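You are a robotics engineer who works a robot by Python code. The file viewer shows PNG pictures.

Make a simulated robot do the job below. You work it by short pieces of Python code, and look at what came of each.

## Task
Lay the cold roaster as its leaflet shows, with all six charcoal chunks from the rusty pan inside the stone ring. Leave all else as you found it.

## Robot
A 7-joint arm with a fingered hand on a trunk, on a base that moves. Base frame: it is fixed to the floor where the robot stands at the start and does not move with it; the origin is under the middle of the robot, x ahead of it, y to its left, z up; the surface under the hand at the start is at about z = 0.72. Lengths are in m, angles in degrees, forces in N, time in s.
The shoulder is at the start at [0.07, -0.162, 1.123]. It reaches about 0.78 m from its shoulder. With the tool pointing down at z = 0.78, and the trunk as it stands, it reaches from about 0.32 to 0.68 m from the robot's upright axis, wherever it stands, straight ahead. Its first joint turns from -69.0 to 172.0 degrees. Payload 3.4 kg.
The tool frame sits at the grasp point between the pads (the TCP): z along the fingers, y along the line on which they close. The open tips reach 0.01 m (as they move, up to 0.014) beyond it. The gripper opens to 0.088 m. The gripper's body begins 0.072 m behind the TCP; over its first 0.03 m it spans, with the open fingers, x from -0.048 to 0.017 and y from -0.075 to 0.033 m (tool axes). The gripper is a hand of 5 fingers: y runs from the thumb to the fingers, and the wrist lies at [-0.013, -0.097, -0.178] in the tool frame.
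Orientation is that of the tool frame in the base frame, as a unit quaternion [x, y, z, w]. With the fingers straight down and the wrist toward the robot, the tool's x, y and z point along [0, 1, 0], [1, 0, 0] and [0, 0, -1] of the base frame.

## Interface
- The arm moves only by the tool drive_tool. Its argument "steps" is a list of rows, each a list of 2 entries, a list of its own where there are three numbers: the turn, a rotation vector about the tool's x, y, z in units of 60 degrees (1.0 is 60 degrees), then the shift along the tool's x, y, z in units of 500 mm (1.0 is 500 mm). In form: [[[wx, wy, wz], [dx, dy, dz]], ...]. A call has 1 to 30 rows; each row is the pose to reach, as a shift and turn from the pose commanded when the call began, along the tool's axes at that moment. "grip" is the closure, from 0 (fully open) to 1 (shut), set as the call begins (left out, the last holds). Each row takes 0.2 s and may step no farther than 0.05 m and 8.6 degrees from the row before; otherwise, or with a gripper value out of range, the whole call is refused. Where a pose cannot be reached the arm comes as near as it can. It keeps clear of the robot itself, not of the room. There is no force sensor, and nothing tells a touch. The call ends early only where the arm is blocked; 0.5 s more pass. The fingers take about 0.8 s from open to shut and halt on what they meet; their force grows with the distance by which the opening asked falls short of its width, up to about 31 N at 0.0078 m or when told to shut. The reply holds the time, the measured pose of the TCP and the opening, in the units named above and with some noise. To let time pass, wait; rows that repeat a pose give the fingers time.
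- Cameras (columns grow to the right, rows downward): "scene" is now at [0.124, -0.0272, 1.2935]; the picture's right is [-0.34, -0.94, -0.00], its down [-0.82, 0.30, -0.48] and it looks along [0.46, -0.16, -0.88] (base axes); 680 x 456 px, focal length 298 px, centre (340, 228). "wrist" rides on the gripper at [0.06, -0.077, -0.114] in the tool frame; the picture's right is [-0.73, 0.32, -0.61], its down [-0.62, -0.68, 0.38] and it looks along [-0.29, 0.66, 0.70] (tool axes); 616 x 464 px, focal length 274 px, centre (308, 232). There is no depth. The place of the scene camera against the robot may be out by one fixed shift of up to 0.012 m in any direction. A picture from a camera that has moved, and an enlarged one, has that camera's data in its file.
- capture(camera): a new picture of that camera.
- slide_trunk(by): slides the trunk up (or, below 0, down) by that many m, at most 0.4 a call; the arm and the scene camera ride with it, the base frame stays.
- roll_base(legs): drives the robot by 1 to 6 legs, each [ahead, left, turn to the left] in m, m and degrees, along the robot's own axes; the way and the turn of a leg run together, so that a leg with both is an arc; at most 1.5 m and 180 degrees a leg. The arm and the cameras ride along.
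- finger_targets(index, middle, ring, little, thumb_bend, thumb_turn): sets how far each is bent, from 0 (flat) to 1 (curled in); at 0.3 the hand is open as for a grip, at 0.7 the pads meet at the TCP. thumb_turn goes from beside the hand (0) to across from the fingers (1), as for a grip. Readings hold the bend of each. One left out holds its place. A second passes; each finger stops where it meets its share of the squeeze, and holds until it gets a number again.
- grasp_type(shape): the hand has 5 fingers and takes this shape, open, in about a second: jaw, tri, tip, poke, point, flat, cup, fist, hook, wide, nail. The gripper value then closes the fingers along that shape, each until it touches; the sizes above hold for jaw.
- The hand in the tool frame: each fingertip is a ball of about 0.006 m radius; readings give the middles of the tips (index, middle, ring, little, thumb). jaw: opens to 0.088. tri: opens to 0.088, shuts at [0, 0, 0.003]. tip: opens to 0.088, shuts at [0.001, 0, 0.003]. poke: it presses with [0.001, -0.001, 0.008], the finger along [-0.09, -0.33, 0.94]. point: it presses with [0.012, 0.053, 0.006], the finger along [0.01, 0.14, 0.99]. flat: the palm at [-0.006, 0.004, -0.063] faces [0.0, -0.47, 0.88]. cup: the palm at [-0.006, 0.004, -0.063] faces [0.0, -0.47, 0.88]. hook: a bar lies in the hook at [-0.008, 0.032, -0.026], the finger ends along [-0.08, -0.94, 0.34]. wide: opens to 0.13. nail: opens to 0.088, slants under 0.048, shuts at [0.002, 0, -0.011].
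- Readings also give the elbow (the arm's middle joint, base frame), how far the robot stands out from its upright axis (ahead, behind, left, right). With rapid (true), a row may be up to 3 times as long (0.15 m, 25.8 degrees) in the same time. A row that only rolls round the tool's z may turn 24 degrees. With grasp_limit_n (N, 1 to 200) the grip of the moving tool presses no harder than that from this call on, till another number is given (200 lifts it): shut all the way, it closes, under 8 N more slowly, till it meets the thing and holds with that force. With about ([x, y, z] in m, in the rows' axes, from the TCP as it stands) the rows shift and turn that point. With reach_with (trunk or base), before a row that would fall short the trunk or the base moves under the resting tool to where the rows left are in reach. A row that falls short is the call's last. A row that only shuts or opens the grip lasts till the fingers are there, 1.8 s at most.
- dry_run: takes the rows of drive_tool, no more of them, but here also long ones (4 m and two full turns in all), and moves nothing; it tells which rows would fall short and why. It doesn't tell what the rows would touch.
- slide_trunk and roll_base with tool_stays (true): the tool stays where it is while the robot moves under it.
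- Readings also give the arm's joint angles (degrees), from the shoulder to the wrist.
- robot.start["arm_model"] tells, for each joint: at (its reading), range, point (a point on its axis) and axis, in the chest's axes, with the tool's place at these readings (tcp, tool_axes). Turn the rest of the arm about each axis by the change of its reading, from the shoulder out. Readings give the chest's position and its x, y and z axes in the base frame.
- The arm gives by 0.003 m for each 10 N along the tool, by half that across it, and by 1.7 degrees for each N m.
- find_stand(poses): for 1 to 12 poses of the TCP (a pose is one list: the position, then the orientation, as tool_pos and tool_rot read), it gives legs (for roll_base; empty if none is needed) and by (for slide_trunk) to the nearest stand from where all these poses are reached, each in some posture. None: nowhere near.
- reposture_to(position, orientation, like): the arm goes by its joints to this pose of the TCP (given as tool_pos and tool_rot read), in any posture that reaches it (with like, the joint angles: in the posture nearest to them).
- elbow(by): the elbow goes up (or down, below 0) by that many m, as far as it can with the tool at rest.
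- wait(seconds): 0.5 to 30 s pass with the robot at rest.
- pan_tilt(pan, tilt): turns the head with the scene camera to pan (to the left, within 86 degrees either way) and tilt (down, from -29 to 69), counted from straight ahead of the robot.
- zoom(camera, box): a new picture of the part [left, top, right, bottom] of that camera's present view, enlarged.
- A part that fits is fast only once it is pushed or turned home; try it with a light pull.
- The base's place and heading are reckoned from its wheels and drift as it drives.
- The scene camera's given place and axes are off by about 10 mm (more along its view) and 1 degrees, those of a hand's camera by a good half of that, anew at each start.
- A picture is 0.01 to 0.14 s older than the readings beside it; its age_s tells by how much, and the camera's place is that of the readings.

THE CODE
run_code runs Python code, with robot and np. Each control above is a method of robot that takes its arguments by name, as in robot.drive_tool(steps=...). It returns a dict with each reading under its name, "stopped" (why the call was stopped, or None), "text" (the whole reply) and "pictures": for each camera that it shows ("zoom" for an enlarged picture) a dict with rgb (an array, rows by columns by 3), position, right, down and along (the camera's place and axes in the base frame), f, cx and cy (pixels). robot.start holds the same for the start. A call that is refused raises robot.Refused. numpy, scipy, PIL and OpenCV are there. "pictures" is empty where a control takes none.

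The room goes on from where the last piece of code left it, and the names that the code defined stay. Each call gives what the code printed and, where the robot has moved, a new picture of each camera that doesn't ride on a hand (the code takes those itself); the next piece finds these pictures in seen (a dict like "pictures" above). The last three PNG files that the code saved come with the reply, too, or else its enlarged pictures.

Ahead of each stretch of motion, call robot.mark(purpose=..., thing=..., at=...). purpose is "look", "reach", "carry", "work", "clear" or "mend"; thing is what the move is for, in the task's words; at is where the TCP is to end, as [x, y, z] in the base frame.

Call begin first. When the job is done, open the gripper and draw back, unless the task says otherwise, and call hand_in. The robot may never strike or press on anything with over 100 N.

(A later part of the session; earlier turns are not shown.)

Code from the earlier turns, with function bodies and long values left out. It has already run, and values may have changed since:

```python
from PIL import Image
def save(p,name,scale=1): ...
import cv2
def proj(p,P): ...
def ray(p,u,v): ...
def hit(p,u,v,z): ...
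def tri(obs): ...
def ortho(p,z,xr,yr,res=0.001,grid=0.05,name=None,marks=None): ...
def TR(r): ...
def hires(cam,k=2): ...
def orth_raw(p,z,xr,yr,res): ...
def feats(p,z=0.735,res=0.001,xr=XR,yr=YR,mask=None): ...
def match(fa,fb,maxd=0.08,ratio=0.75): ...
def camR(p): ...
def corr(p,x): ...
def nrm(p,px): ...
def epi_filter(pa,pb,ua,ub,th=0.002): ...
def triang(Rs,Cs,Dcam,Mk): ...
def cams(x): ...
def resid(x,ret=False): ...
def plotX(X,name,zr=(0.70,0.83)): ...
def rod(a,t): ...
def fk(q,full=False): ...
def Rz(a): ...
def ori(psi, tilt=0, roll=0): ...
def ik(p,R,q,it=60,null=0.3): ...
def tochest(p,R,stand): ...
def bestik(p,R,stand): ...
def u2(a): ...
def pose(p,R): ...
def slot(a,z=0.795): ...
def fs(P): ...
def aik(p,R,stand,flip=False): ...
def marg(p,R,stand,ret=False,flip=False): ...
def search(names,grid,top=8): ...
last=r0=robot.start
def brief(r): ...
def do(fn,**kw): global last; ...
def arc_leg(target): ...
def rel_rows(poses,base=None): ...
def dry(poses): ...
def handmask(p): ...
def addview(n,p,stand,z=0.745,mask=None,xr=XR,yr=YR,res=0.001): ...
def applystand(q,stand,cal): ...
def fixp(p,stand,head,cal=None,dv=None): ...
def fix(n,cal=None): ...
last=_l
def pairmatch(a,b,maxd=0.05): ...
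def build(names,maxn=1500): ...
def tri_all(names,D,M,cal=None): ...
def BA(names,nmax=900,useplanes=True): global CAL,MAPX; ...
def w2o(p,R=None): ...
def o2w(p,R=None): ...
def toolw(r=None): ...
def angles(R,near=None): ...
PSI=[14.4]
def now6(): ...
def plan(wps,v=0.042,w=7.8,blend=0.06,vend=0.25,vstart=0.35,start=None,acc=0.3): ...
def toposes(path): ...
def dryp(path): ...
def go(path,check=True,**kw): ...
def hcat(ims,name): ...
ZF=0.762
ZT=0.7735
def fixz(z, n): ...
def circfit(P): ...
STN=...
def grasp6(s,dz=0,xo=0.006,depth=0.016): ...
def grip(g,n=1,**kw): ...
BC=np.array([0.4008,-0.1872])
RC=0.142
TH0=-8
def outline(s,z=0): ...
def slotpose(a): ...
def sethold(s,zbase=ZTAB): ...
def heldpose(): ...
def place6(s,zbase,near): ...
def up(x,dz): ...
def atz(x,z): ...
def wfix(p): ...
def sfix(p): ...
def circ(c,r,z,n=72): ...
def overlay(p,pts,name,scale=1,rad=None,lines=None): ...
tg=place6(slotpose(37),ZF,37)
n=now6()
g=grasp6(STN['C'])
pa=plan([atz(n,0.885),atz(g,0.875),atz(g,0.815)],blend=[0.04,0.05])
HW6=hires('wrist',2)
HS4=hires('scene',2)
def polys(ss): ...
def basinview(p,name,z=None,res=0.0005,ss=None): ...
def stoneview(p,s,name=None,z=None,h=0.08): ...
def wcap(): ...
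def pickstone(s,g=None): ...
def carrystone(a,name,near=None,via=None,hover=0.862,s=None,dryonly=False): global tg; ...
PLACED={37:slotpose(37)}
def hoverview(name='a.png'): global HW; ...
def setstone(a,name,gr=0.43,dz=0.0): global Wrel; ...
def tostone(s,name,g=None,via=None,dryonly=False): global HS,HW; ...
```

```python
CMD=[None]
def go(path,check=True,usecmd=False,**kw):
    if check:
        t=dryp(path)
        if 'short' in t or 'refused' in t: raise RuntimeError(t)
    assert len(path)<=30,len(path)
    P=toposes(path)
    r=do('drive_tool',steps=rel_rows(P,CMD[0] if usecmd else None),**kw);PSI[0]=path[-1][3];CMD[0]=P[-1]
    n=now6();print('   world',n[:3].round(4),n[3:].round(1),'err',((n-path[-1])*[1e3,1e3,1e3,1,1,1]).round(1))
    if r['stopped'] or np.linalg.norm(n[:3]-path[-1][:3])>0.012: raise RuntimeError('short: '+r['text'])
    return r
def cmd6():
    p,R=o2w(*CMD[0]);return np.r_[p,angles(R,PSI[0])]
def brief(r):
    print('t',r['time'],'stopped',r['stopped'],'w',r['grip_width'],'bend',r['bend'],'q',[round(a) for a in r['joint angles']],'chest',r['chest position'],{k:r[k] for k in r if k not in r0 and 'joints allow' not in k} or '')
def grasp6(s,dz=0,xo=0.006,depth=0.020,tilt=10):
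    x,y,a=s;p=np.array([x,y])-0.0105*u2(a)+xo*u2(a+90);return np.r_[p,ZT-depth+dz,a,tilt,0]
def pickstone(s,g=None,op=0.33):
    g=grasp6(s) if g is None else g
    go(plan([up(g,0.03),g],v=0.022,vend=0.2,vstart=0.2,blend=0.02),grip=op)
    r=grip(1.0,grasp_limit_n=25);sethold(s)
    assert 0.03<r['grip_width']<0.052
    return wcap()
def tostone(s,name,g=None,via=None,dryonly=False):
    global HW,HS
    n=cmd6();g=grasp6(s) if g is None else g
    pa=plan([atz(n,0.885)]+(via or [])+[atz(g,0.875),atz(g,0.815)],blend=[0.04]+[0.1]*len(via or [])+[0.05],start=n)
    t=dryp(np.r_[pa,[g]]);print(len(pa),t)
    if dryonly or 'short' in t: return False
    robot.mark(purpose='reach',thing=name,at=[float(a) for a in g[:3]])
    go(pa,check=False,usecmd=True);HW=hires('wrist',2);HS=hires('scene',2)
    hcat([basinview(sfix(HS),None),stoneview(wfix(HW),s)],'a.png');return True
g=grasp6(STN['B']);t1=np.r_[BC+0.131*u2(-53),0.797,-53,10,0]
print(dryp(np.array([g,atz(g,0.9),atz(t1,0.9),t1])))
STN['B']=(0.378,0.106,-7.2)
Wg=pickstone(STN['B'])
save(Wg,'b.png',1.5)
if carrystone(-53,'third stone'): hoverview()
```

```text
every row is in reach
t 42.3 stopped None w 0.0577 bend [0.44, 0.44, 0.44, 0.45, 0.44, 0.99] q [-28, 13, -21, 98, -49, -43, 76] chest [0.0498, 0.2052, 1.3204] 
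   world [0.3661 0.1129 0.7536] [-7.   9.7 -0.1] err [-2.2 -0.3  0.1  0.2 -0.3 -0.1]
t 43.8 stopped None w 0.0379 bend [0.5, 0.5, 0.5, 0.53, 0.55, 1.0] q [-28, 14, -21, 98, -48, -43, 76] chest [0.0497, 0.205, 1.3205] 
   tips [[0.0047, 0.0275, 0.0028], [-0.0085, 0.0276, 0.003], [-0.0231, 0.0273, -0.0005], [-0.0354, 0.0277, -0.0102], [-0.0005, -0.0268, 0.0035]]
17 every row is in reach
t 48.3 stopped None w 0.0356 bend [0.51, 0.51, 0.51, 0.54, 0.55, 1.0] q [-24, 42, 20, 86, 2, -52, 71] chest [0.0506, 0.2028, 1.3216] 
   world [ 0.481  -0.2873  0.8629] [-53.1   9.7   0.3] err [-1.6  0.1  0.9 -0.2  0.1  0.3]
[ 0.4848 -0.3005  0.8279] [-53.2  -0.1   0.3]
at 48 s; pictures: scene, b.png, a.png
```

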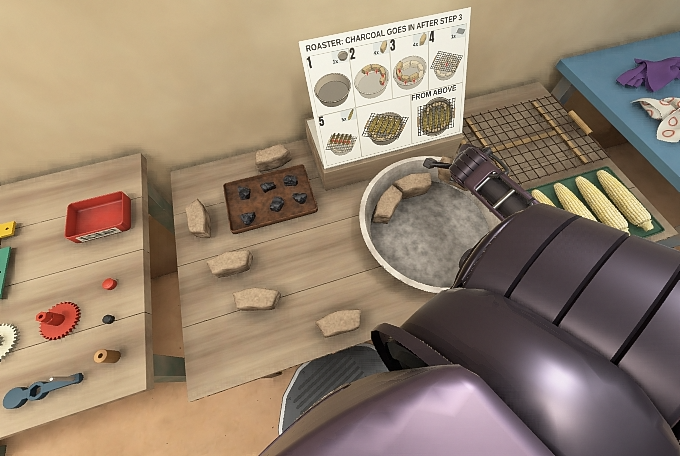

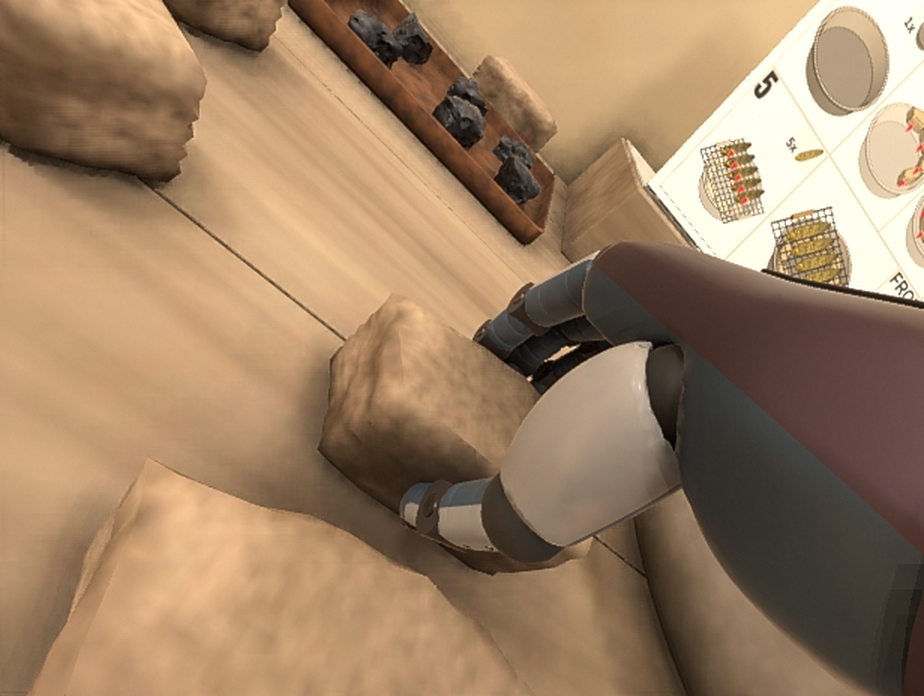

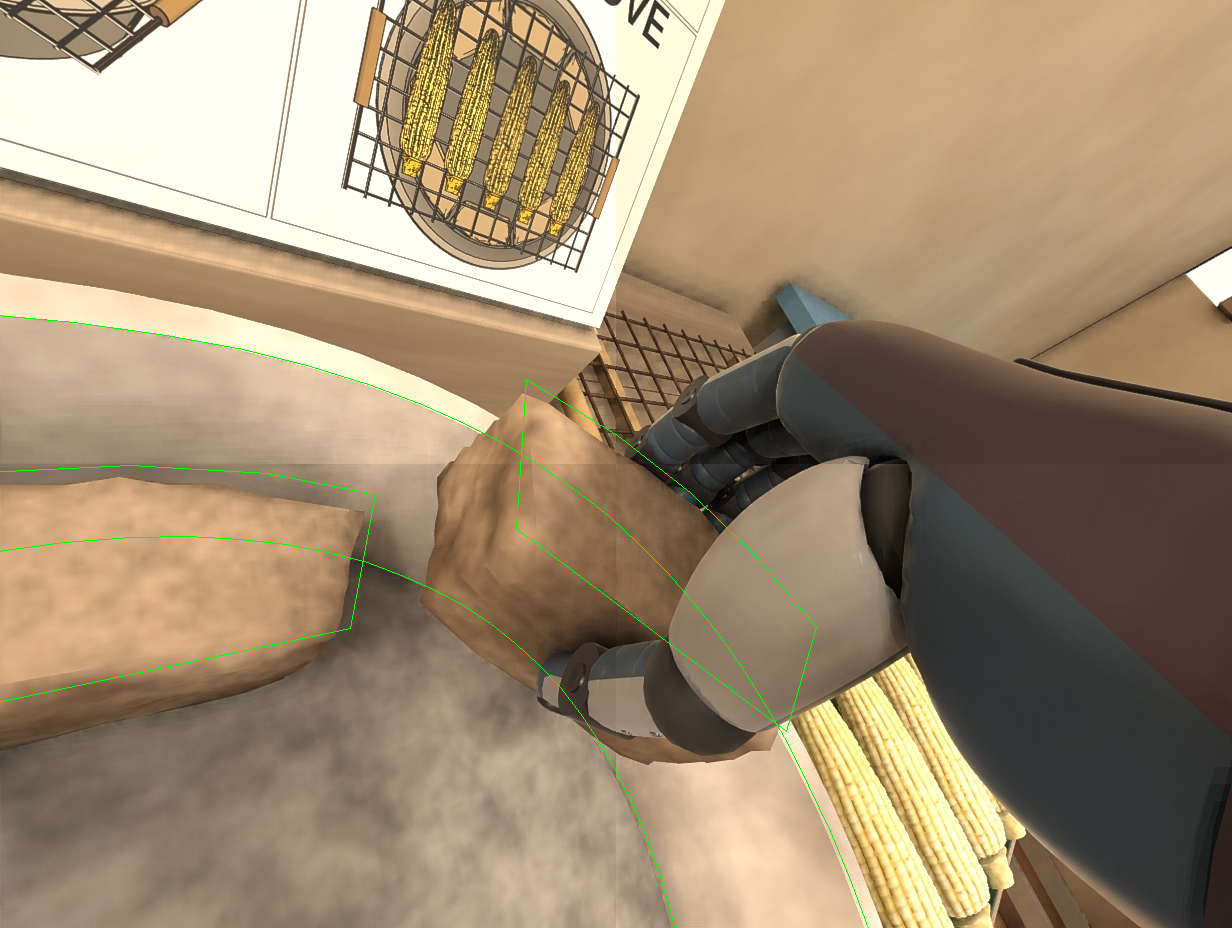

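```python
setstone(-53,'third stone',gr=0.46,dz=0.002)
n=cmd6()
for k in 'AEF':
    g=grasp6(STN[k]);t1=np.r_[BC+0.131*u2(-98),0.797,-98,10,0]
    print(k,dryp(np.array([atz(n,0.885),atz(g,0.875),g])),'|',dryp(np.array([atz(n,0.885),atz(g,0.875),g,atz(g,0.9),atz(t1,0.9),t1])))
```

```text
t 50.2 stopped None w 0.0355 bend [0.51, 0.51, 0.51, 0.55, 0.55, 1.0] q [-16, 36, 15, 70, -7, -41, 73] chest [0.0507, 0.2029, 1.3216] 
   world [ 0.4825 -0.2865  0.7995] [-53.    9.7   0.1] err [-0.   0.9  0.5 -0.2  0.2  0. ]
t 51.3 stopped None w 0.051 bend [0.48, 0.48, 0.48, 0.48, 0.45, 1.0] q [-15, 36, 15, 69, -7, -41, 72] chest [0.0509, 0.2033, 1.3209] 
   tips [[0.0046, 0.029, 0.005], [-0.0095, 0.0292, 0.0039], [-0.0233, 0.0317, 0.0], [-0.0362, 0.032, -0.0112], [-0.0007, -0.0323, 0.0026]]
A every row is in reach | every row is in reach
E would fall short: row 2 (row 2: the arm would meet the robot's body; short by 0.036 m and 2.0 degrees; another posture of the arm reaches the last pose; with reach_with the robot looks for a place from which the rows are in reach) | would fall short: row 2, 4, 5 (row 2: the arm would meet the robot's body; short by 0.036 m and 2.0 degrees; another posture of the arm reaches the last pose; with reach_with the robot looks for a place from which the rows are in reach)
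F every row is in reach | every row is in reach
at 51 s; pictures: scene, b.png
```

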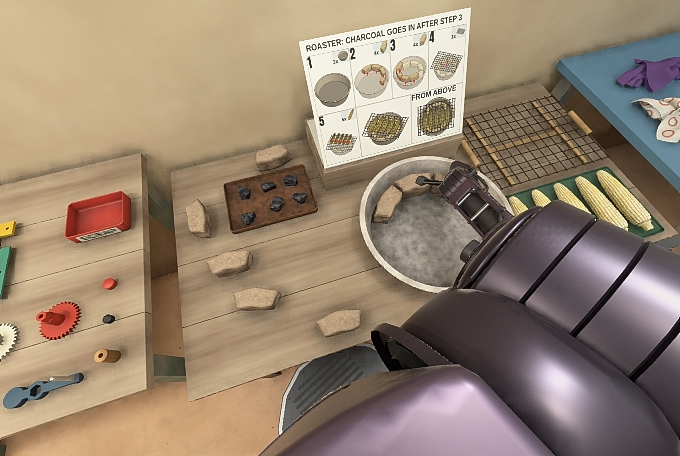

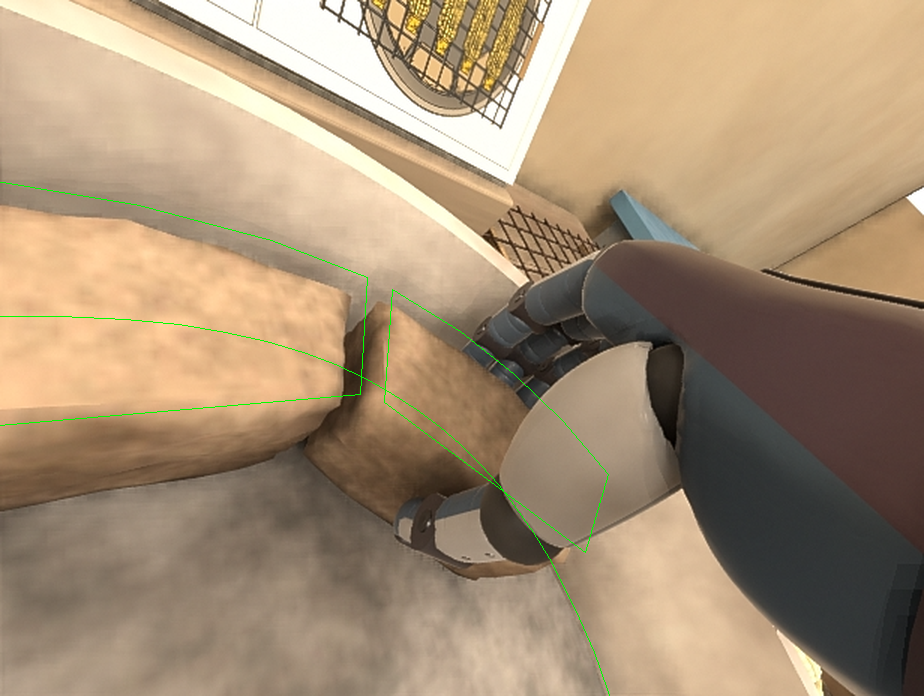

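```python
tostone(STN['A'],'fourth stone')
```

```text
17 every row is in reach
t 55.6 stopped None w 0.0492 bend [0.48, 0.48, 0.48, 0.48, 0.46, 1.0] q [-39, 12, -29, 114, -58, -57, 79] chest [0.0488, 0.2045, 1.3224] 
   world [0.2926 0.1389 0.8143] [-10.9   9.9  -0.4] err [ 0.6  0.1 -0.7 -0.2 -0.1 -0.4]
at 56 s; pictures: scene, a.png
```

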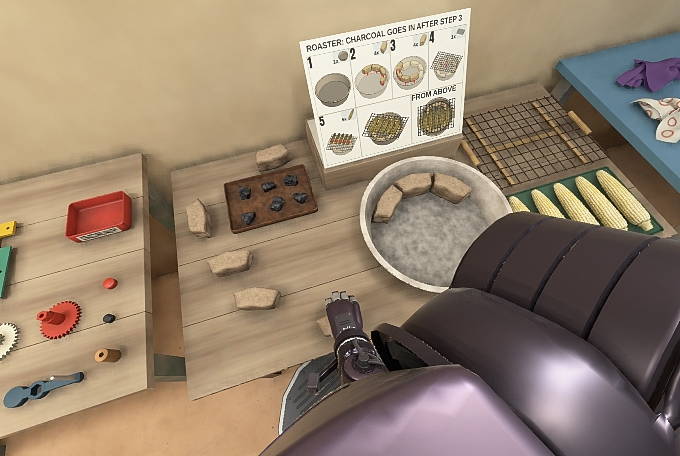

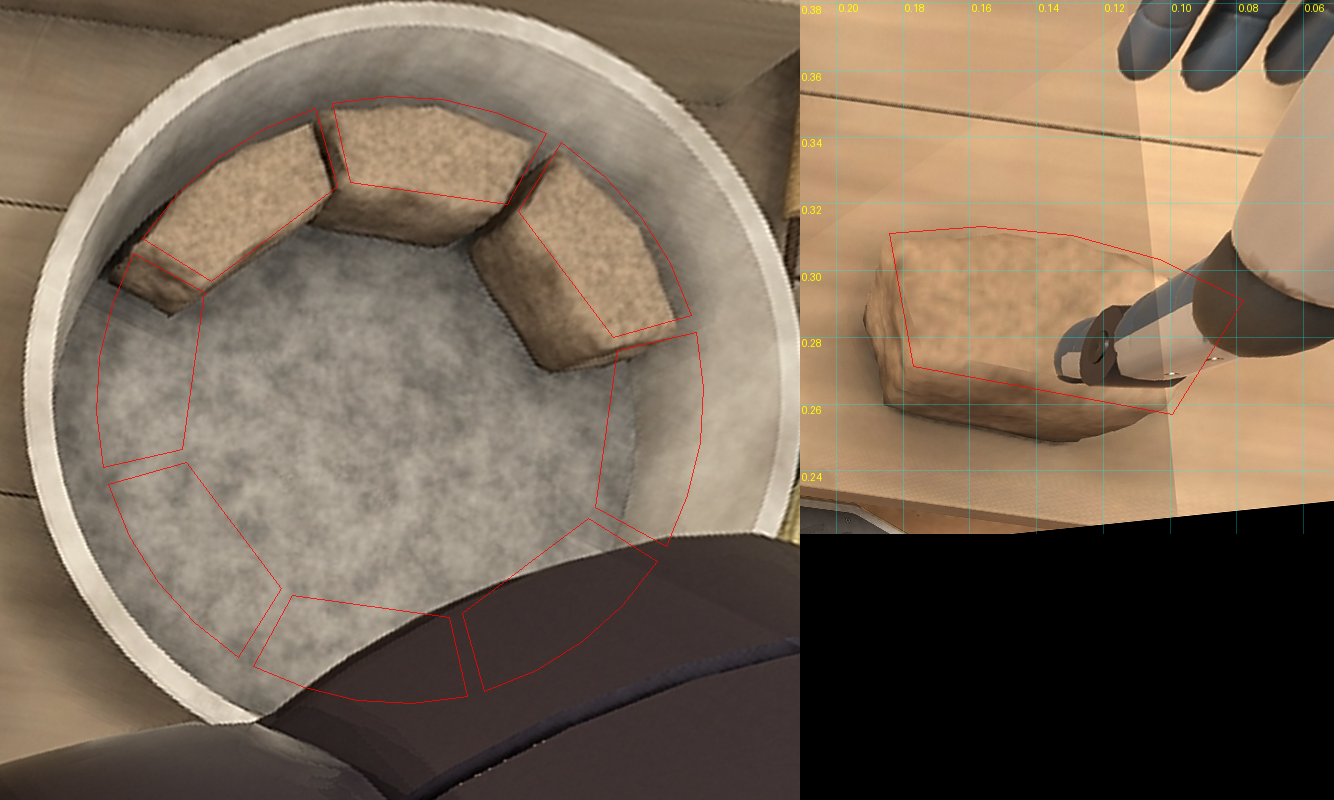

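```python
def slotpose(a,rc=None): return (*(BC+(rc or RC)*u2(a)),a)
STN['A']=(0.301,0.130,-10.7)
Wg=pickstone(STN['A'])
if carrystone(-98,'fourth stone',s=slotpose(-98,0.145)): hoverview()
```

```text
t 57.1 stopped None w 0.0616 bend [0.43, 0.43, 0.43, 0.44, 0.42, 0.99] q [-33, 13, -32, 98, -63, -52, 93] chest [0.0489, 0.2046, 1.3221] 
   world [0.2917 0.1404 0.7533] [-10.4  10.2   0.2] err [-0.1  2.6 -0.2  0.3  0.2  0.2]
t 58.4 stopped None w 0.0436 bend [0.5, 0.5, 0.5, 0.46, 0.5, 1.0] q [-33, 13, -32, 98, -63, -52, 93] chest [0.0493, 0.2044, 1.3221] 
   tips [[0.0055, 0.0282, 0.0022], [-0.0088, 0.0283, 0.0027], [-0.0224, 0.029, 0.0002], [-0.0347, 0.0335, -0.0095], [-0.001, -0.029, 0.002]]
18 every row is in reach
t 63.2 stopped None w 0.035 bend [0.52, 0.52, 0.51, 0.48, 0.55, 1.0] q [0, 12, 56, 86, -33, -70, 62] chest [0.0514, 0.2029, 1.3212] 
   world [ 0.389  -0.3225  0.863 ] [-97.6   9.8   0.3] err [-1.6 -1.2  1.  -0.  -0.3  0.1]
[ 0.3791 -0.3319  0.8288] [-98.    0.3   0.1]
at 63 s; pictures: scene, a.png
```

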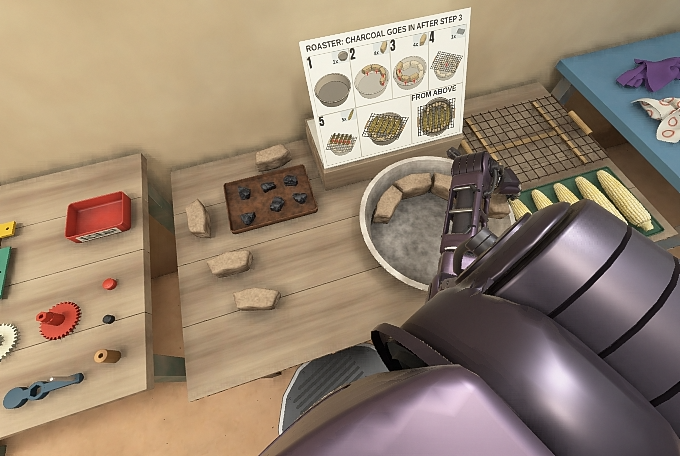

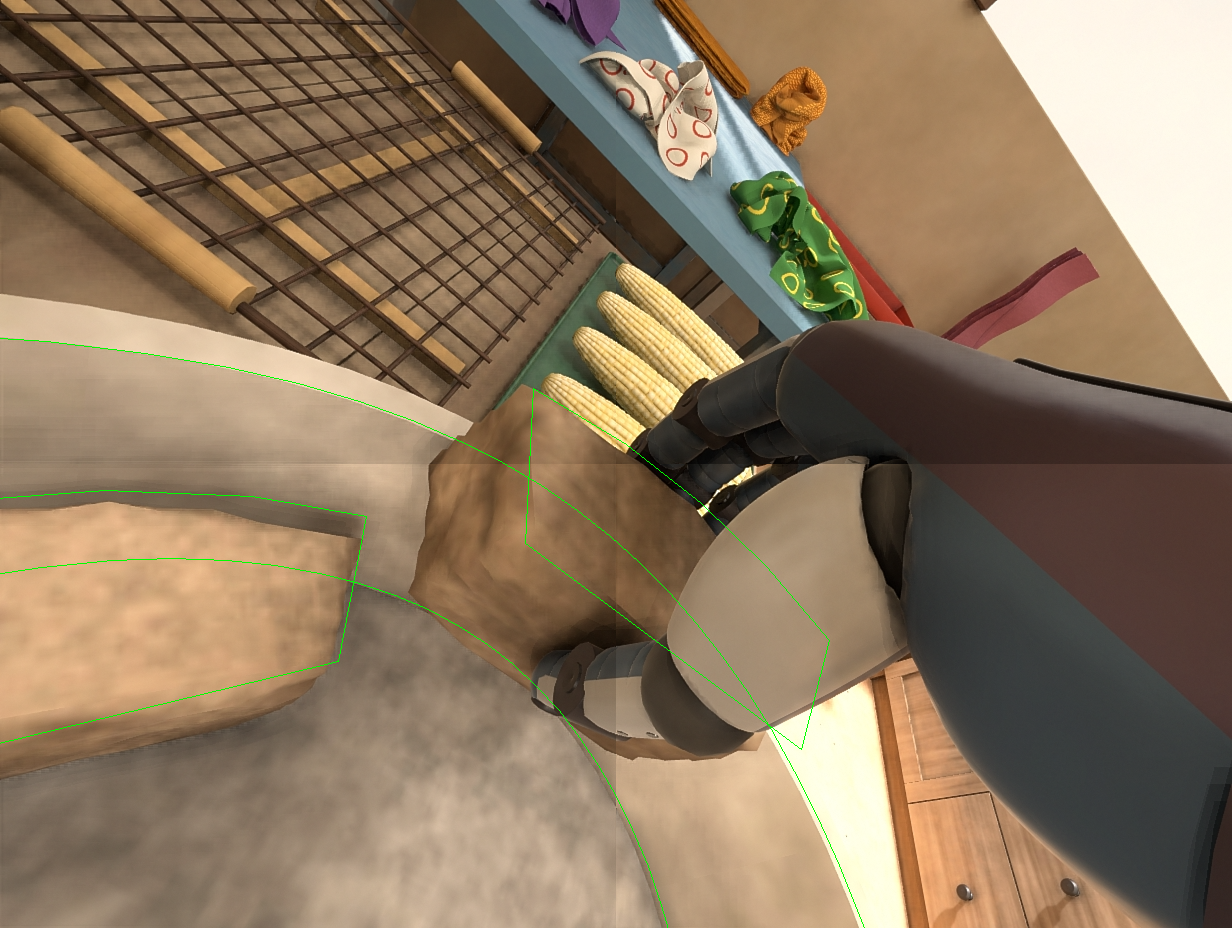

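```python
tg[:2]+=0.0015*u2(-98-90)
setstone(-98,'fourth stone',gr=0.46,dz=0.002)
n=cmd6()
for k in 'EF':
  for a in (82,127,172):
    g=grasp6(STN[k]);t1=np.r_[BC+0.133*u2(a),0.797,a,10,0]
    print(k,a,dryp(np.array([atz(n,0.885),atz(g,0.875),g]))[:80],'|',dryp(np.array([atz(n,0.885),atz(g,0.875),g,atz(g,0.9),atz(t1,0.9),t1]))[:150])
```

```text
t 65.1 stopped None w 0.035 bend [0.52, 0.52, 0.52, 0.48, 0.55, 0.99] q [2, 13, 55, 69, -39, -59, 72] chest [0.0506, 0.2054, 1.3212] 
   world [ 0.3907 -0.32    0.7994] [-97.6  10.6   0.3] err [ 1.6  1.1  1.3 -0.   0.6  0.1]
t 66.2 stopped None w 0.0479 bend [0.48, 0.51, 0.49, 0.49, 0.48, 0.99] q [2, 13, 55, 69, -39, -58, 73] chest [0.0508, 0.2053, 1.3204] 
   tips [[0.0052, 0.03, 0.0032], [-0.0083, 0.027, 0.0032], [-0.0229, 0.0303, 0.0002], [-0.0343, 0.0285, -0.0073], [-0.0007, -0.0329, 0.0022]]
E 82 would fall short: row 2 (row 2: the arm would meet the robot's body; short by 0. | would fall short: row 2, 4 (row 2: the arm would meet the robot's body; short by 0.093 m and 11.0 degrees; another posture of the arm reaches the last
E 127 would fall short: row 2 (row 2: the arm would meet the robot's body; short by 0. | would fall short: row 2, 4, 5 (row 2: the arm would meet the robot's body; short by 0.093 m and 11.0 degrees; another posture of the arm reaches the l
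E 172 would fall short: row 2 (row 2: the arm would meet the robot's body; short by 0. | would fall short: row 2, 4, 5, 6 (row 2: the arm would meet the robot's body; short by 0.093 m and 11.0 degrees; another posture of the arm reaches th
F 82 every row is in reach | every row is in reach
F 127 every row is in reach | would fall short: row 5 (row 5: the arm would meet the robot's body; short by 0.449 m and 215.0 degrees; another posture of the arm reaches the last p
F 172 every row is in reach | would fall short: row 5, 6 (row 5: the arm would meet the robot's body; short by 0.539 m and 170.0 degrees; another posture of the arm reaches the las
at 66 s; pictures: scene, b.png
```

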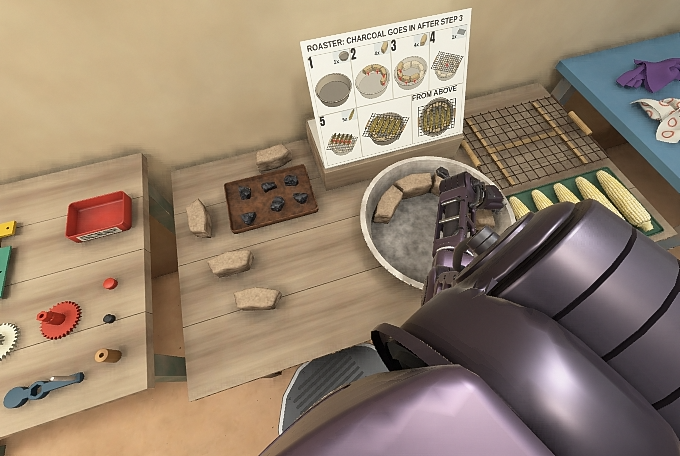

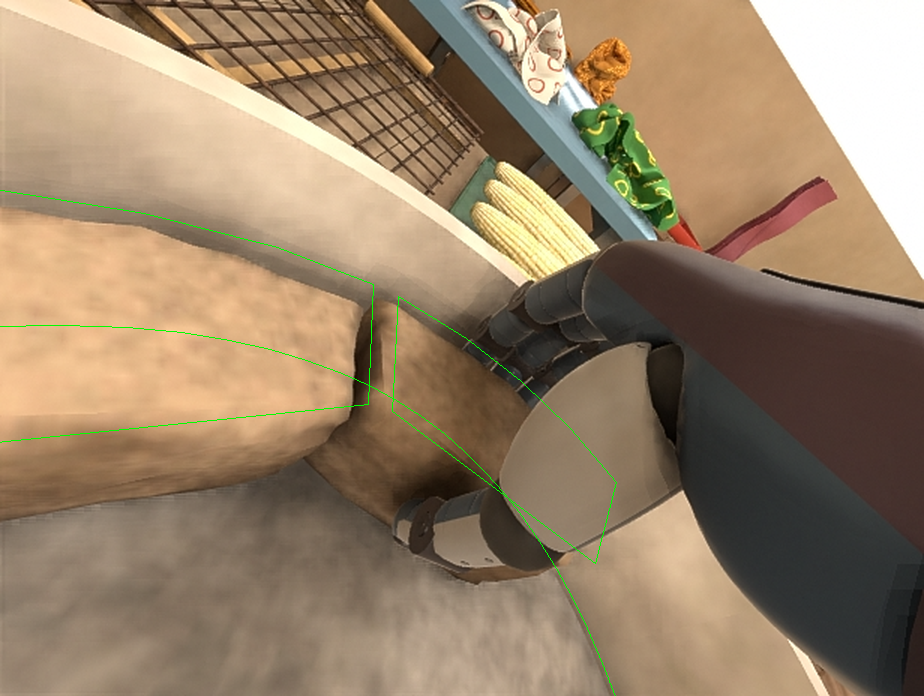

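```python
def stand():
    c=last['chest position'];return (c[0],c[1],last['robot x, y, heading'][2],c[2])
def opts(x,s=None,mm=3,step=3,flip=False):
    p,R=w2o(x[:3],ori(*x[3:]));o=aik(p,R,s or stand(),flip)
    if o is None: print('none');return
    Q,m,el,d=o
    for k in np.where(m>mm)[0][::step]: print('  ',Q[k].round(),round(m[k]),el[k].round(2))
g=grasp6(STN['E'])
for x in (g,atz(g,0.9),np.r_[BC+0.133*u2(127),0.9,127,10,0],np.r_[BC+0.133*u2(127),0.797,127,10,0]): print(x.round(3));opts(x)
def dense(wps,start=None):
    P=np.array([cmd6() if start is None else start]+[list(w) for w in wps]);d=np.diff(P,axis=0)
    c=np.maximum(np.linalg.norm(d[:,:3],axis=1)/0.15,np.linalg.norm(d[:,3:],axis=1)/25);n=np.maximum(1,np.floor(c/c.sum()*(30-len(c))+1)).astype(int)
    return np.concatenate([np.linspace(P[i],P[i+1],n[i]+1)[1:] for i in range(len(n))])
gF=grasp6(STN['F'])
for a in (82,127):
    t1=np.r_[BC+0.133*u2(a),0.797,a,10,0]
    print('F',a,dryp(dense([atz(n,0.885),atz(gF,0.875),gF,atz(gF,0.9),atz(t1,0.9),t1])))
t1=np.r_[BC+0.133*u2(82),0.797,82,10,0];t2=np.r_[BC+0.133*u2(127),0.797,127,10,0]
print(dryp(dense([atz(n,0.885),atz(gF,0.875),gF,atz(gF,0.9),atz(t1,0.9),t1,atz(t1,0.885),atz(g,0.875),g,atz(g,0.9),atz(t2,0.9),t2])))
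```

```text
[  0.429   0.295   0.754 -22.7    10.      0.   ]
   [  8.  -2. -53.  65. -43. -77. 103.] 4 [ 0.13 -0.13 -0.3 ]
   [  5.  -5. -46.  65. -49. -73.  99.] 8 [ 0.12 -0.11 -0.3 ]
   [  2.  -9. -38.  65. -56. -69.  96.] 12 [ 0.1 -0.1 -0.3]
   [ -1. -12. -31.  65. -62. -65.  93.] 11 [ 0.09 -0.08 -0.3 ]
   [ -3. -16. -24.  65. -68. -60.  90.] 7 [ 0.08 -0.06 -0.29]
[  0.429   0.295   0.9   -22.7    10.      0.   ]
   [-10. -19. -28. 102. -62. -77.  60.] 4 [ 0.04 -0.05 -0.29]
[ 3.21e-01 -8.10e-02  9.00e-01  1.27e+02  1.00e+01  0.00e+00]
   [  72.   84. -132.   94.  140.  -56. -142.] 15 [ 0.12 -0.47 -0.04]
   [  11.   85.  -65.   94.  132.  -61. -136.] 20 [ 0.09 -0.47 -0.05]
   [ -21.   80.  -26.   94.  124.  -67. -132.] 14 [ 0.07 -0.46 -0.07]
   [ -30.   74.  -11.   94.  117.  -73. -128.] 8 [ 0.05 -0.46 -0.09]
   [  79.   22.  140.   94. -112.  -78.  140.] 3 [ 0.34 -0.29 -0.08]
[ 3.21e-01 -8.10e-02  7.97e-01  1.27e+02  1.00e+01  0.00e+00]
   [  46.   65. -122.   70.  159.  -54. -161.] 5 [ 0.17 -0.43 -0.12]
   [  36.   67. -105.   70.  148.  -56. -155.] 16 [ 0.15 -0.43 -0.12]
   [  24.   67.  -86.   70.  138.  -60. -150.] 21 [ 0.13 -0.44 -0.13]
   [  12.   66.  -68.   70.  129.  -64. -145.] 17 [ 0.11 -0.43 -0.14]
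   [   2.   64.  -51.   70.  121.  -68. -142.] 13 [ 0.09 -0.43 -0.15]
   [  -5.   61.  -37.   70.  113.  -73. -139.] 8 [ 0.08 -0.42 -0.17]
F 82 every row is in reach
F 127 would fall short: row 23 (row 23: the arm would meet the robot's body; short by 0.027 m and 226.0 degrees; another posture of the arm reaches the last pose; with reach_with the robot looks for a place from which the rows are in reach)
would fall short: row 16, 18, 22 (row 16: the arm would meet the robot's body; short by 0.008 m and 2.0 degrees; another posture of the arm reaches the last pose; with reach_with the robot looks for a place from which the rows are in reach)
at 66 s; pictures: scene
```

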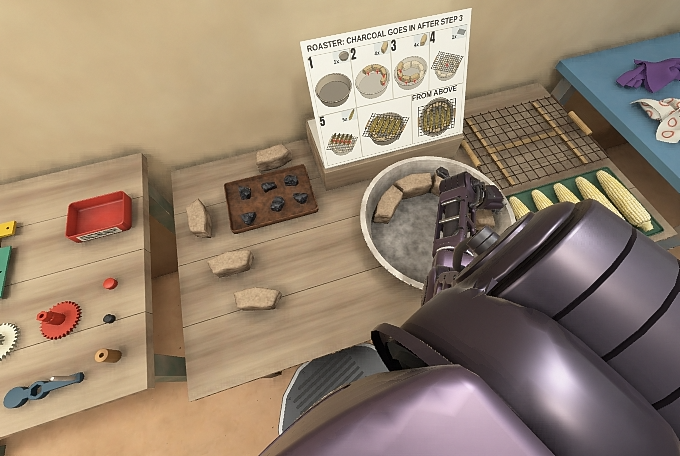

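```python
def rel_rows(poses,base=None):
    p0,R0=TR(last) if base is None else base; rows=[];prev=np.zeros(3)
    for p,R in poses:
        v=(R0.inv()*R).as_rotvec();a=np.linalg.norm(v)
        if a>1e-6:
            v2=v*(a-2*np.pi)/a
            if np.linalg.norm(v2-prev)<np.linalg.norm(v-prev): v=v2
        prev=v
        rows.append([[float(a) for a in np.degrees(v)/60],[float(a) for a in R0.inv().apply(np.array(p)-p0)/0.5]])
    return rows
def pickstone(s,g=None,op=0.33):
    g=grasp6(s) if g is None else g
    go(plan([up(g,0.03),g],v=0.022,vend=0.2,vstart=0.2,blend=0.02),grip=op)
    r=grip(1.0,n=2,grasp_limit_n=25);sethold(s)
    assert 0.03<r['grip_width']<0.052
    return wcap()
gE=grasp6(STN['E']);vE=np.array([0.43,0.08,0.875,10,10,0])
print(dryp(dense([atz(n,0.885),atz(gF,0.875),gF,atz(gF,0.9),atz(t1,0.9),t1,atz(t1,0.885),vE,atz(gE,0.815),gE,atz(gE,0.80),up(vE,0.025),atz(t2,0.9),t2])))
tostone(STN['F'],'fifth stone')
```

```text
every row is in reach
22 every row is in reach
t 71.5 stopped None w 0.0464 bend [0.49, 0.49, 0.48, 0.48, 0.49, 1.0] q [22, -1, -48, 64, -32, -67, 82] chest [0.0507, 0.2052, 1.3199] 
   world [0.548 0.326 0.812] [-9.3 10.1 -0.5] err [ 3.4 -1.2 -3.  -0.1  0.1 -0.5]
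at 72 s; pictures: scene, a.png
```

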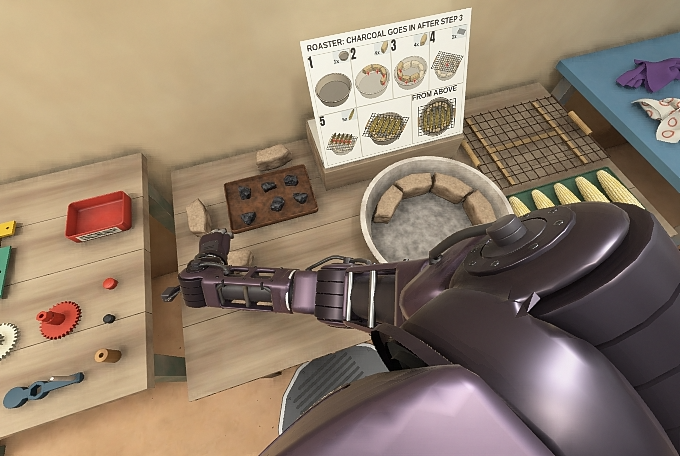

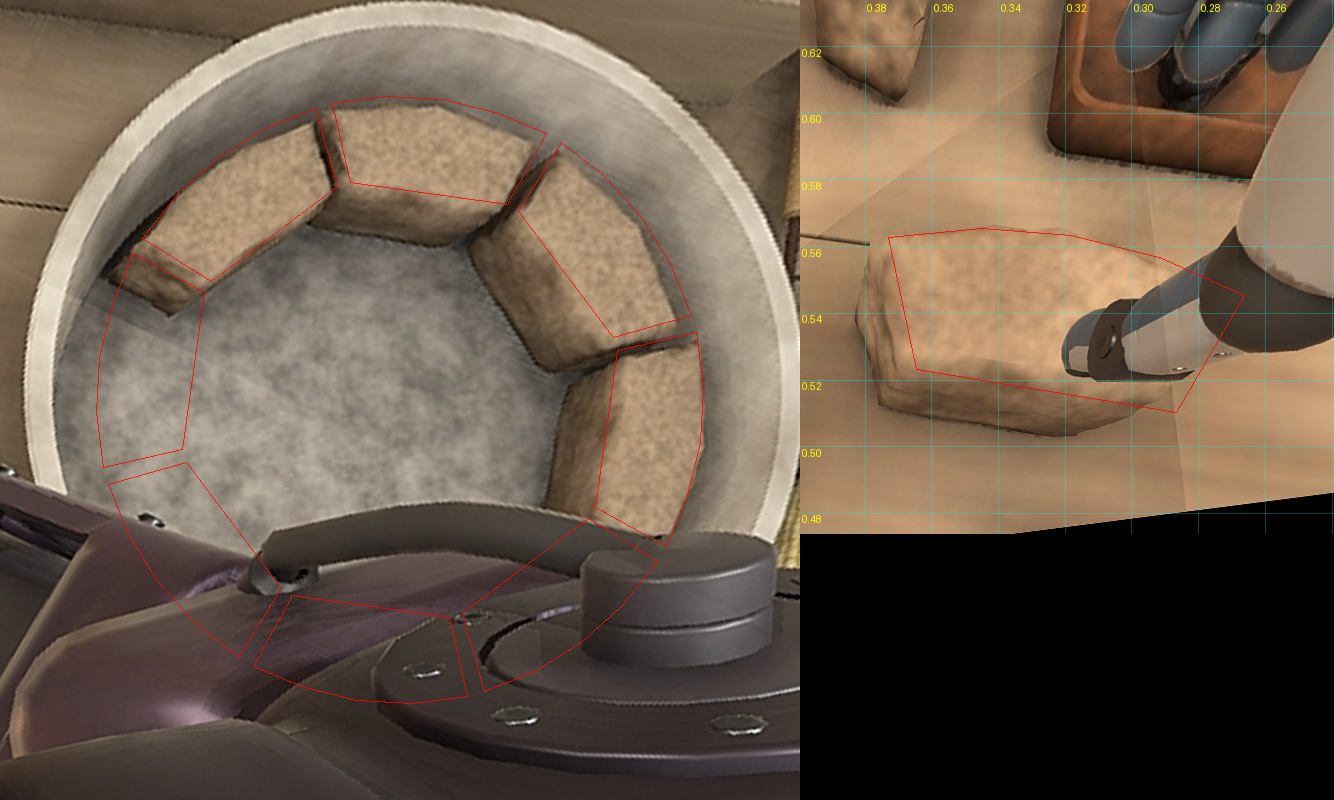

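```python
Wg=pickstone(STN['F'])
if carrystone(82,'fifth stone',s=slotpose(83,0.145)): hoverview()
```

```text
t 73.1 stopped None w 0.0587 bend [0.43, 0.43, 0.43, 0.45, 0.44, 0.99] q [29, -4, -64, 41, -28, -57, 101] chest [0.0508, 0.2054, 1.3199] 
   world [0.5427 0.3278 0.753 ] [-9.1 10.3  0. ] err [-1.8  0.6 -0.5  0.1  0.3  0. ]
t 74.6 stopped None w 0.0411 bend [0.48, 0.48, 0.48, 0.51, 0.55, 1.0] q [29, -4, -63, 41, -28, -57, 100] chest [0.0505, 0.2053, 1.3199] 
   tips [[0.0051, 0.0303, 0.0029], [-0.0094, 0.0303, 0.0033], [-0.0223, 0.0309, 0.0001], [-0.0355, 0.0275, -0.0107], [-0.0004, -0.0254, 0.0017]]
18 every row is in reach
t 79.0 stopped None w 0.0374 bend [0.49, 0.49, 0.48, 0.52, 0.55, 1.0] q [49, 78, -114, 85, 0, 37, 36] chest [0.0511, 0.2032, 1.3212] 
   world [ 0.4125 -0.0534  0.8592] [83.2 10.3 -0.4] err [-0.1  1.5 -2.8  0.   0.3 -0.2]
[ 0.4186 -0.0416  0.8258] [83.  -0.3 -0.2]
at 79 s; pictures: scene, a.png
```

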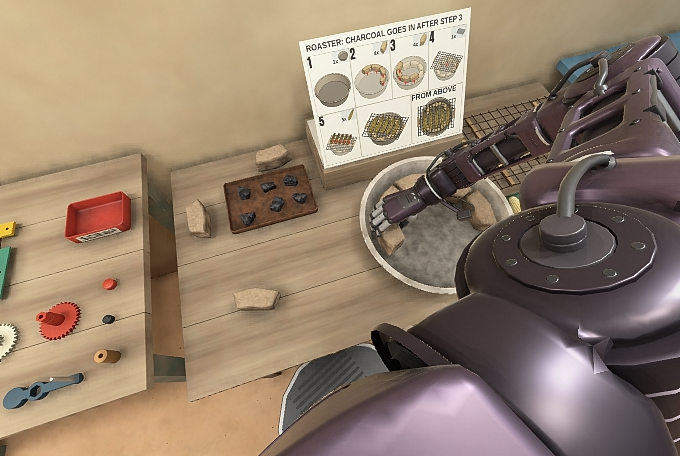

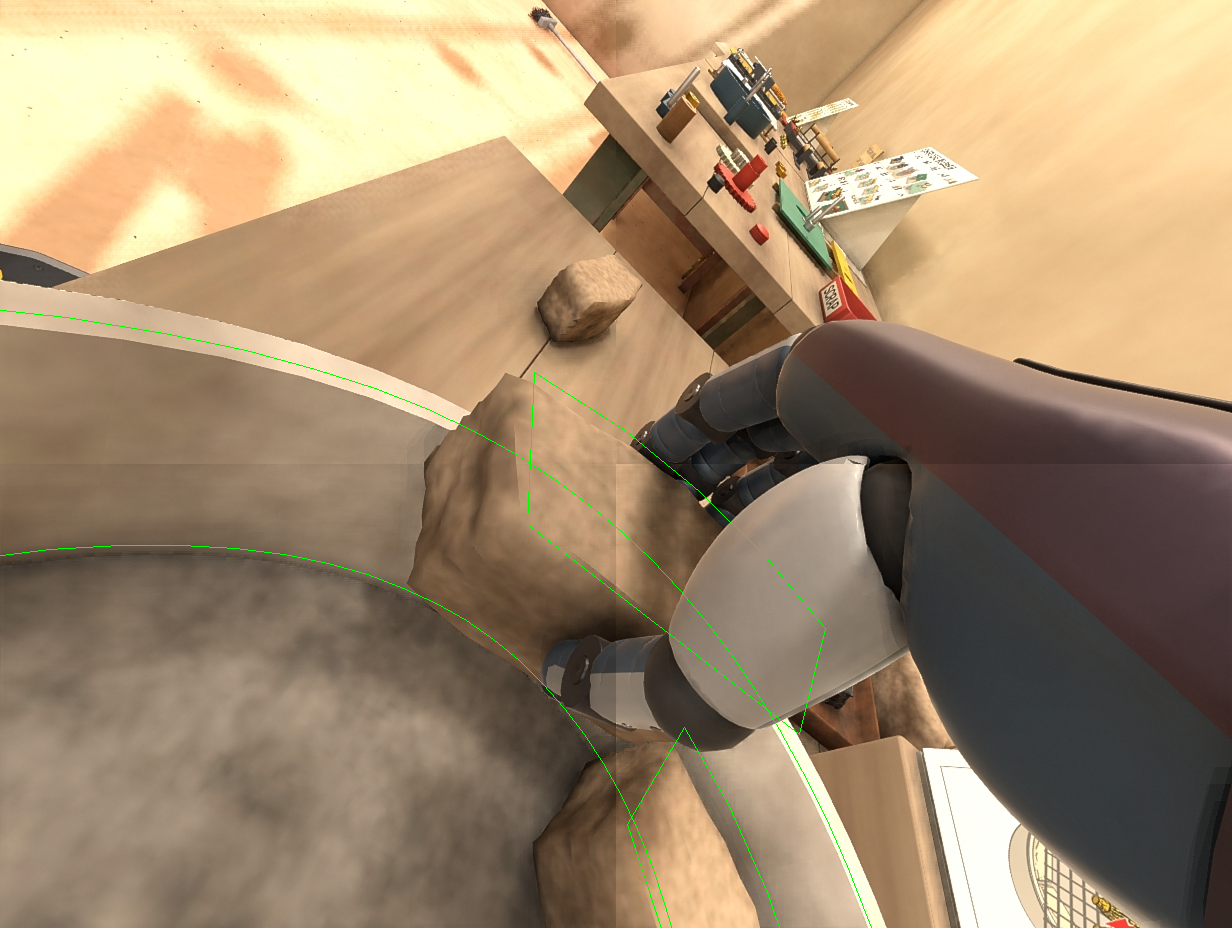

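```python
a=cv2.resize(Wg['rgb'],None,fx=2,fy=2,interpolation=cv2.INTER_CUBIC)[330:800,380:860];b=HW['rgb'][330:800,380:860]
hcat([Image.fromarray(a).resize((720,705)),Image.fromarray(b).resize((720,705))],'a.png')
zs=robot.zoom(camera='scene',box=[350,160,500,270])['pictures']['zoom']
q,a_=heldpose()
overlay(sfix(zs),[],'b.png',1.6,lines=[circ(BC,0.179,0.831),outline((*q[:2],a_[0]),q[2]+0.0545),outline((*q[:2],a_[0]),q[2])]+[outline(s,ZF+0.0545) for s in PLACED.values()])
HW7=HW
```

```text
at 79 s; pictures: a.png, b.png
```

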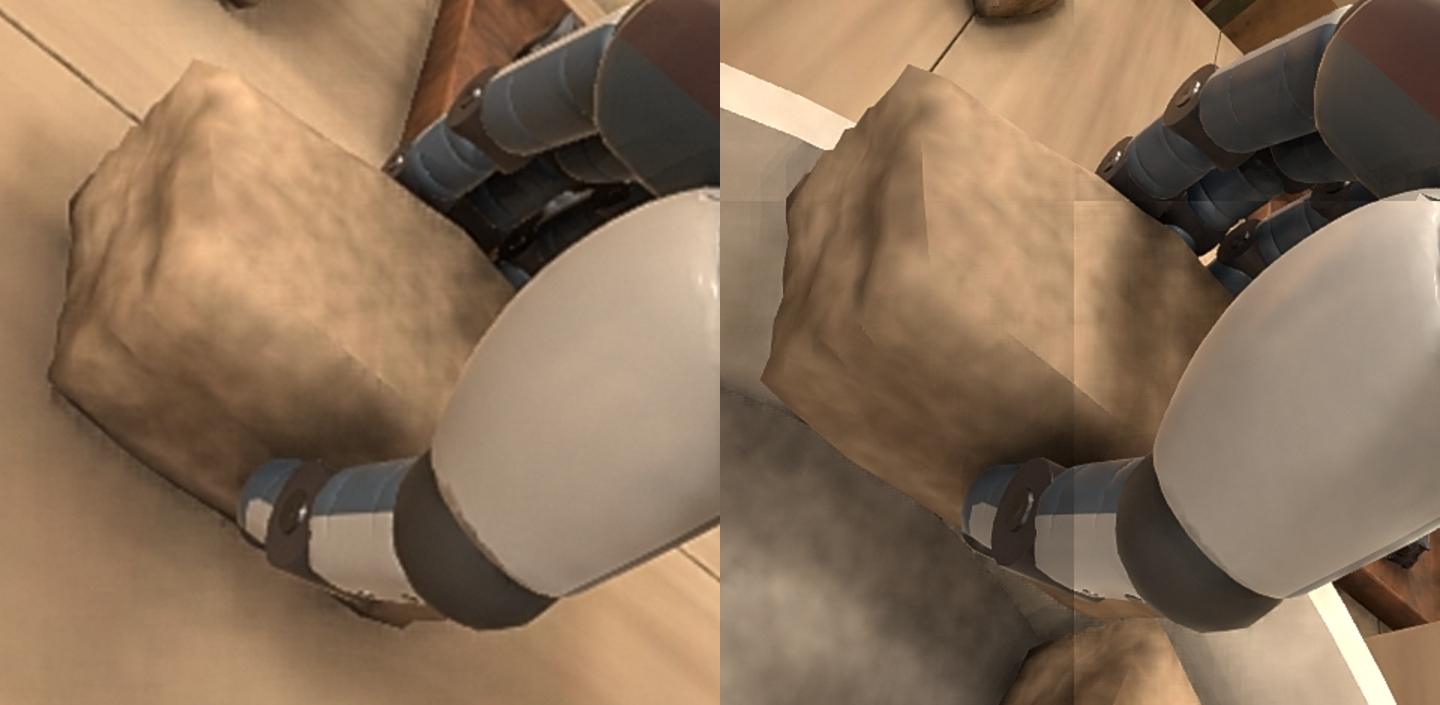

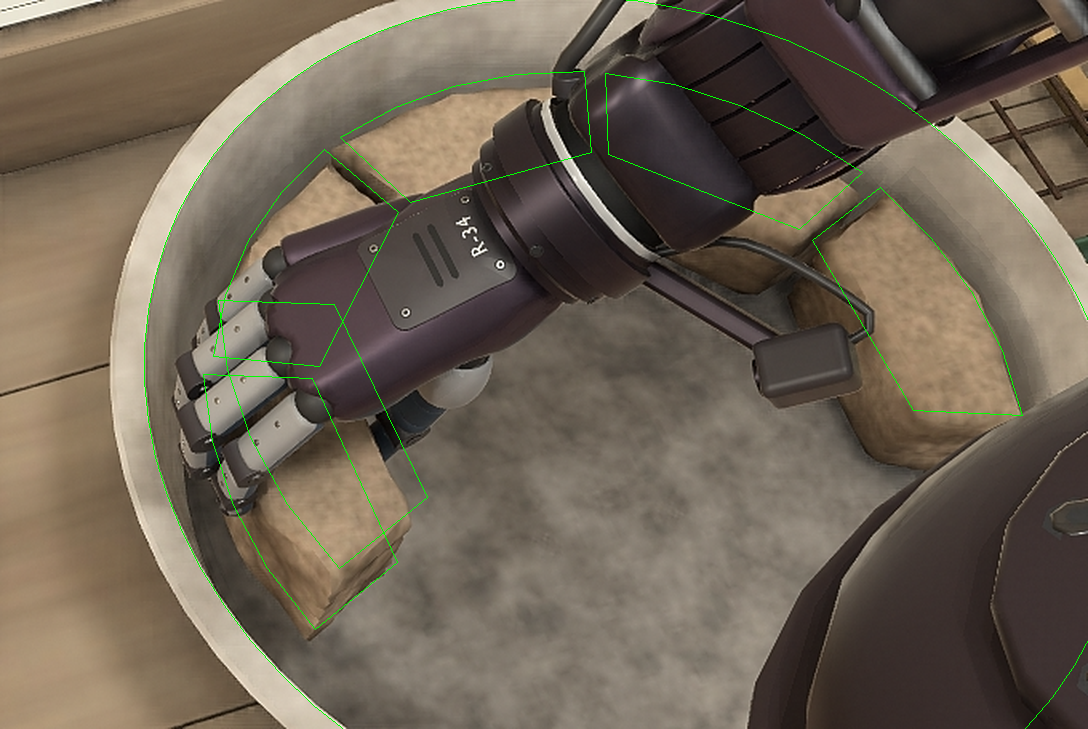

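```python
tg=place6(slotpose(82.3,0.144),ZF,82)
setstone(82,'fifth stone',gr=0.46,dz=0.002)
n=cmd6();gE=grasp6(STN['E']);vE=np.array([0.43,0.10,0.875,10,10,0])
pa=plan([atz(n,0.885),vE,atz(gE,0.815)],blend=[0.04,0.1],start=n)
print(len(pa),dryp(np.r_[pa,[gE]]))
robot.mark(purpose='reach',thing='sixth stone',at=[float(a) for a in gE[:3]])
go(pa,usecmd=True);HW=hires('wrist',2);HS=hires('scene',2)
hcat([basinview(sfix(HS),None),stoneview(wfix(HW),STN['E'])],'a.png')
```

```text
t 80.8 stopped None w 0.0374 bend [0.49, 0.49, 0.49, 0.52, 0.55, 1.0] q [38, 67, -110, 68, 10, 43, 28] chest [0.0509, 0.2022, 1.3214] 
   world [ 0.4122 -0.0587  0.7986] [82.6 10.1 -0.1] err [-1.9 -2.7  1.1  0.1  0.2  0. ]
t 81.8 stopped None w 0.0495 bend [0.46, 0.49, 0.48, 0.5, 0.47, 1.0] q [38, 67, -110, 68, 10, 43, 28] chest [0.0505, 0.2022, 1.3214] 
   tips [[0.0054, 0.0317, 0.0038], [-0.0091, 0.0285, 0.0043], [-0.0232, 0.0299, 0.0007], [-0.036, 0.0305, -0.01], [0.0002, -0.0306, 0.0031]]
19 every row is in reach
t 86.5 stopped None w 0.0463 bend [0.48, 0.49, 0.48, 0.49, 0.5, 1.0] q [0, -5, -42, 84, 130, 81, -95] chest [0.0504, 0.2051, 1.3211] 
   world [0.4278 0.2957 0.8167] [-22.8   9.7  -0.1] err [-1.4  0.5  1.7 -0.1 -0.3 -0.1]
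at 86 s; pictures: scene, b.png, a.png
```

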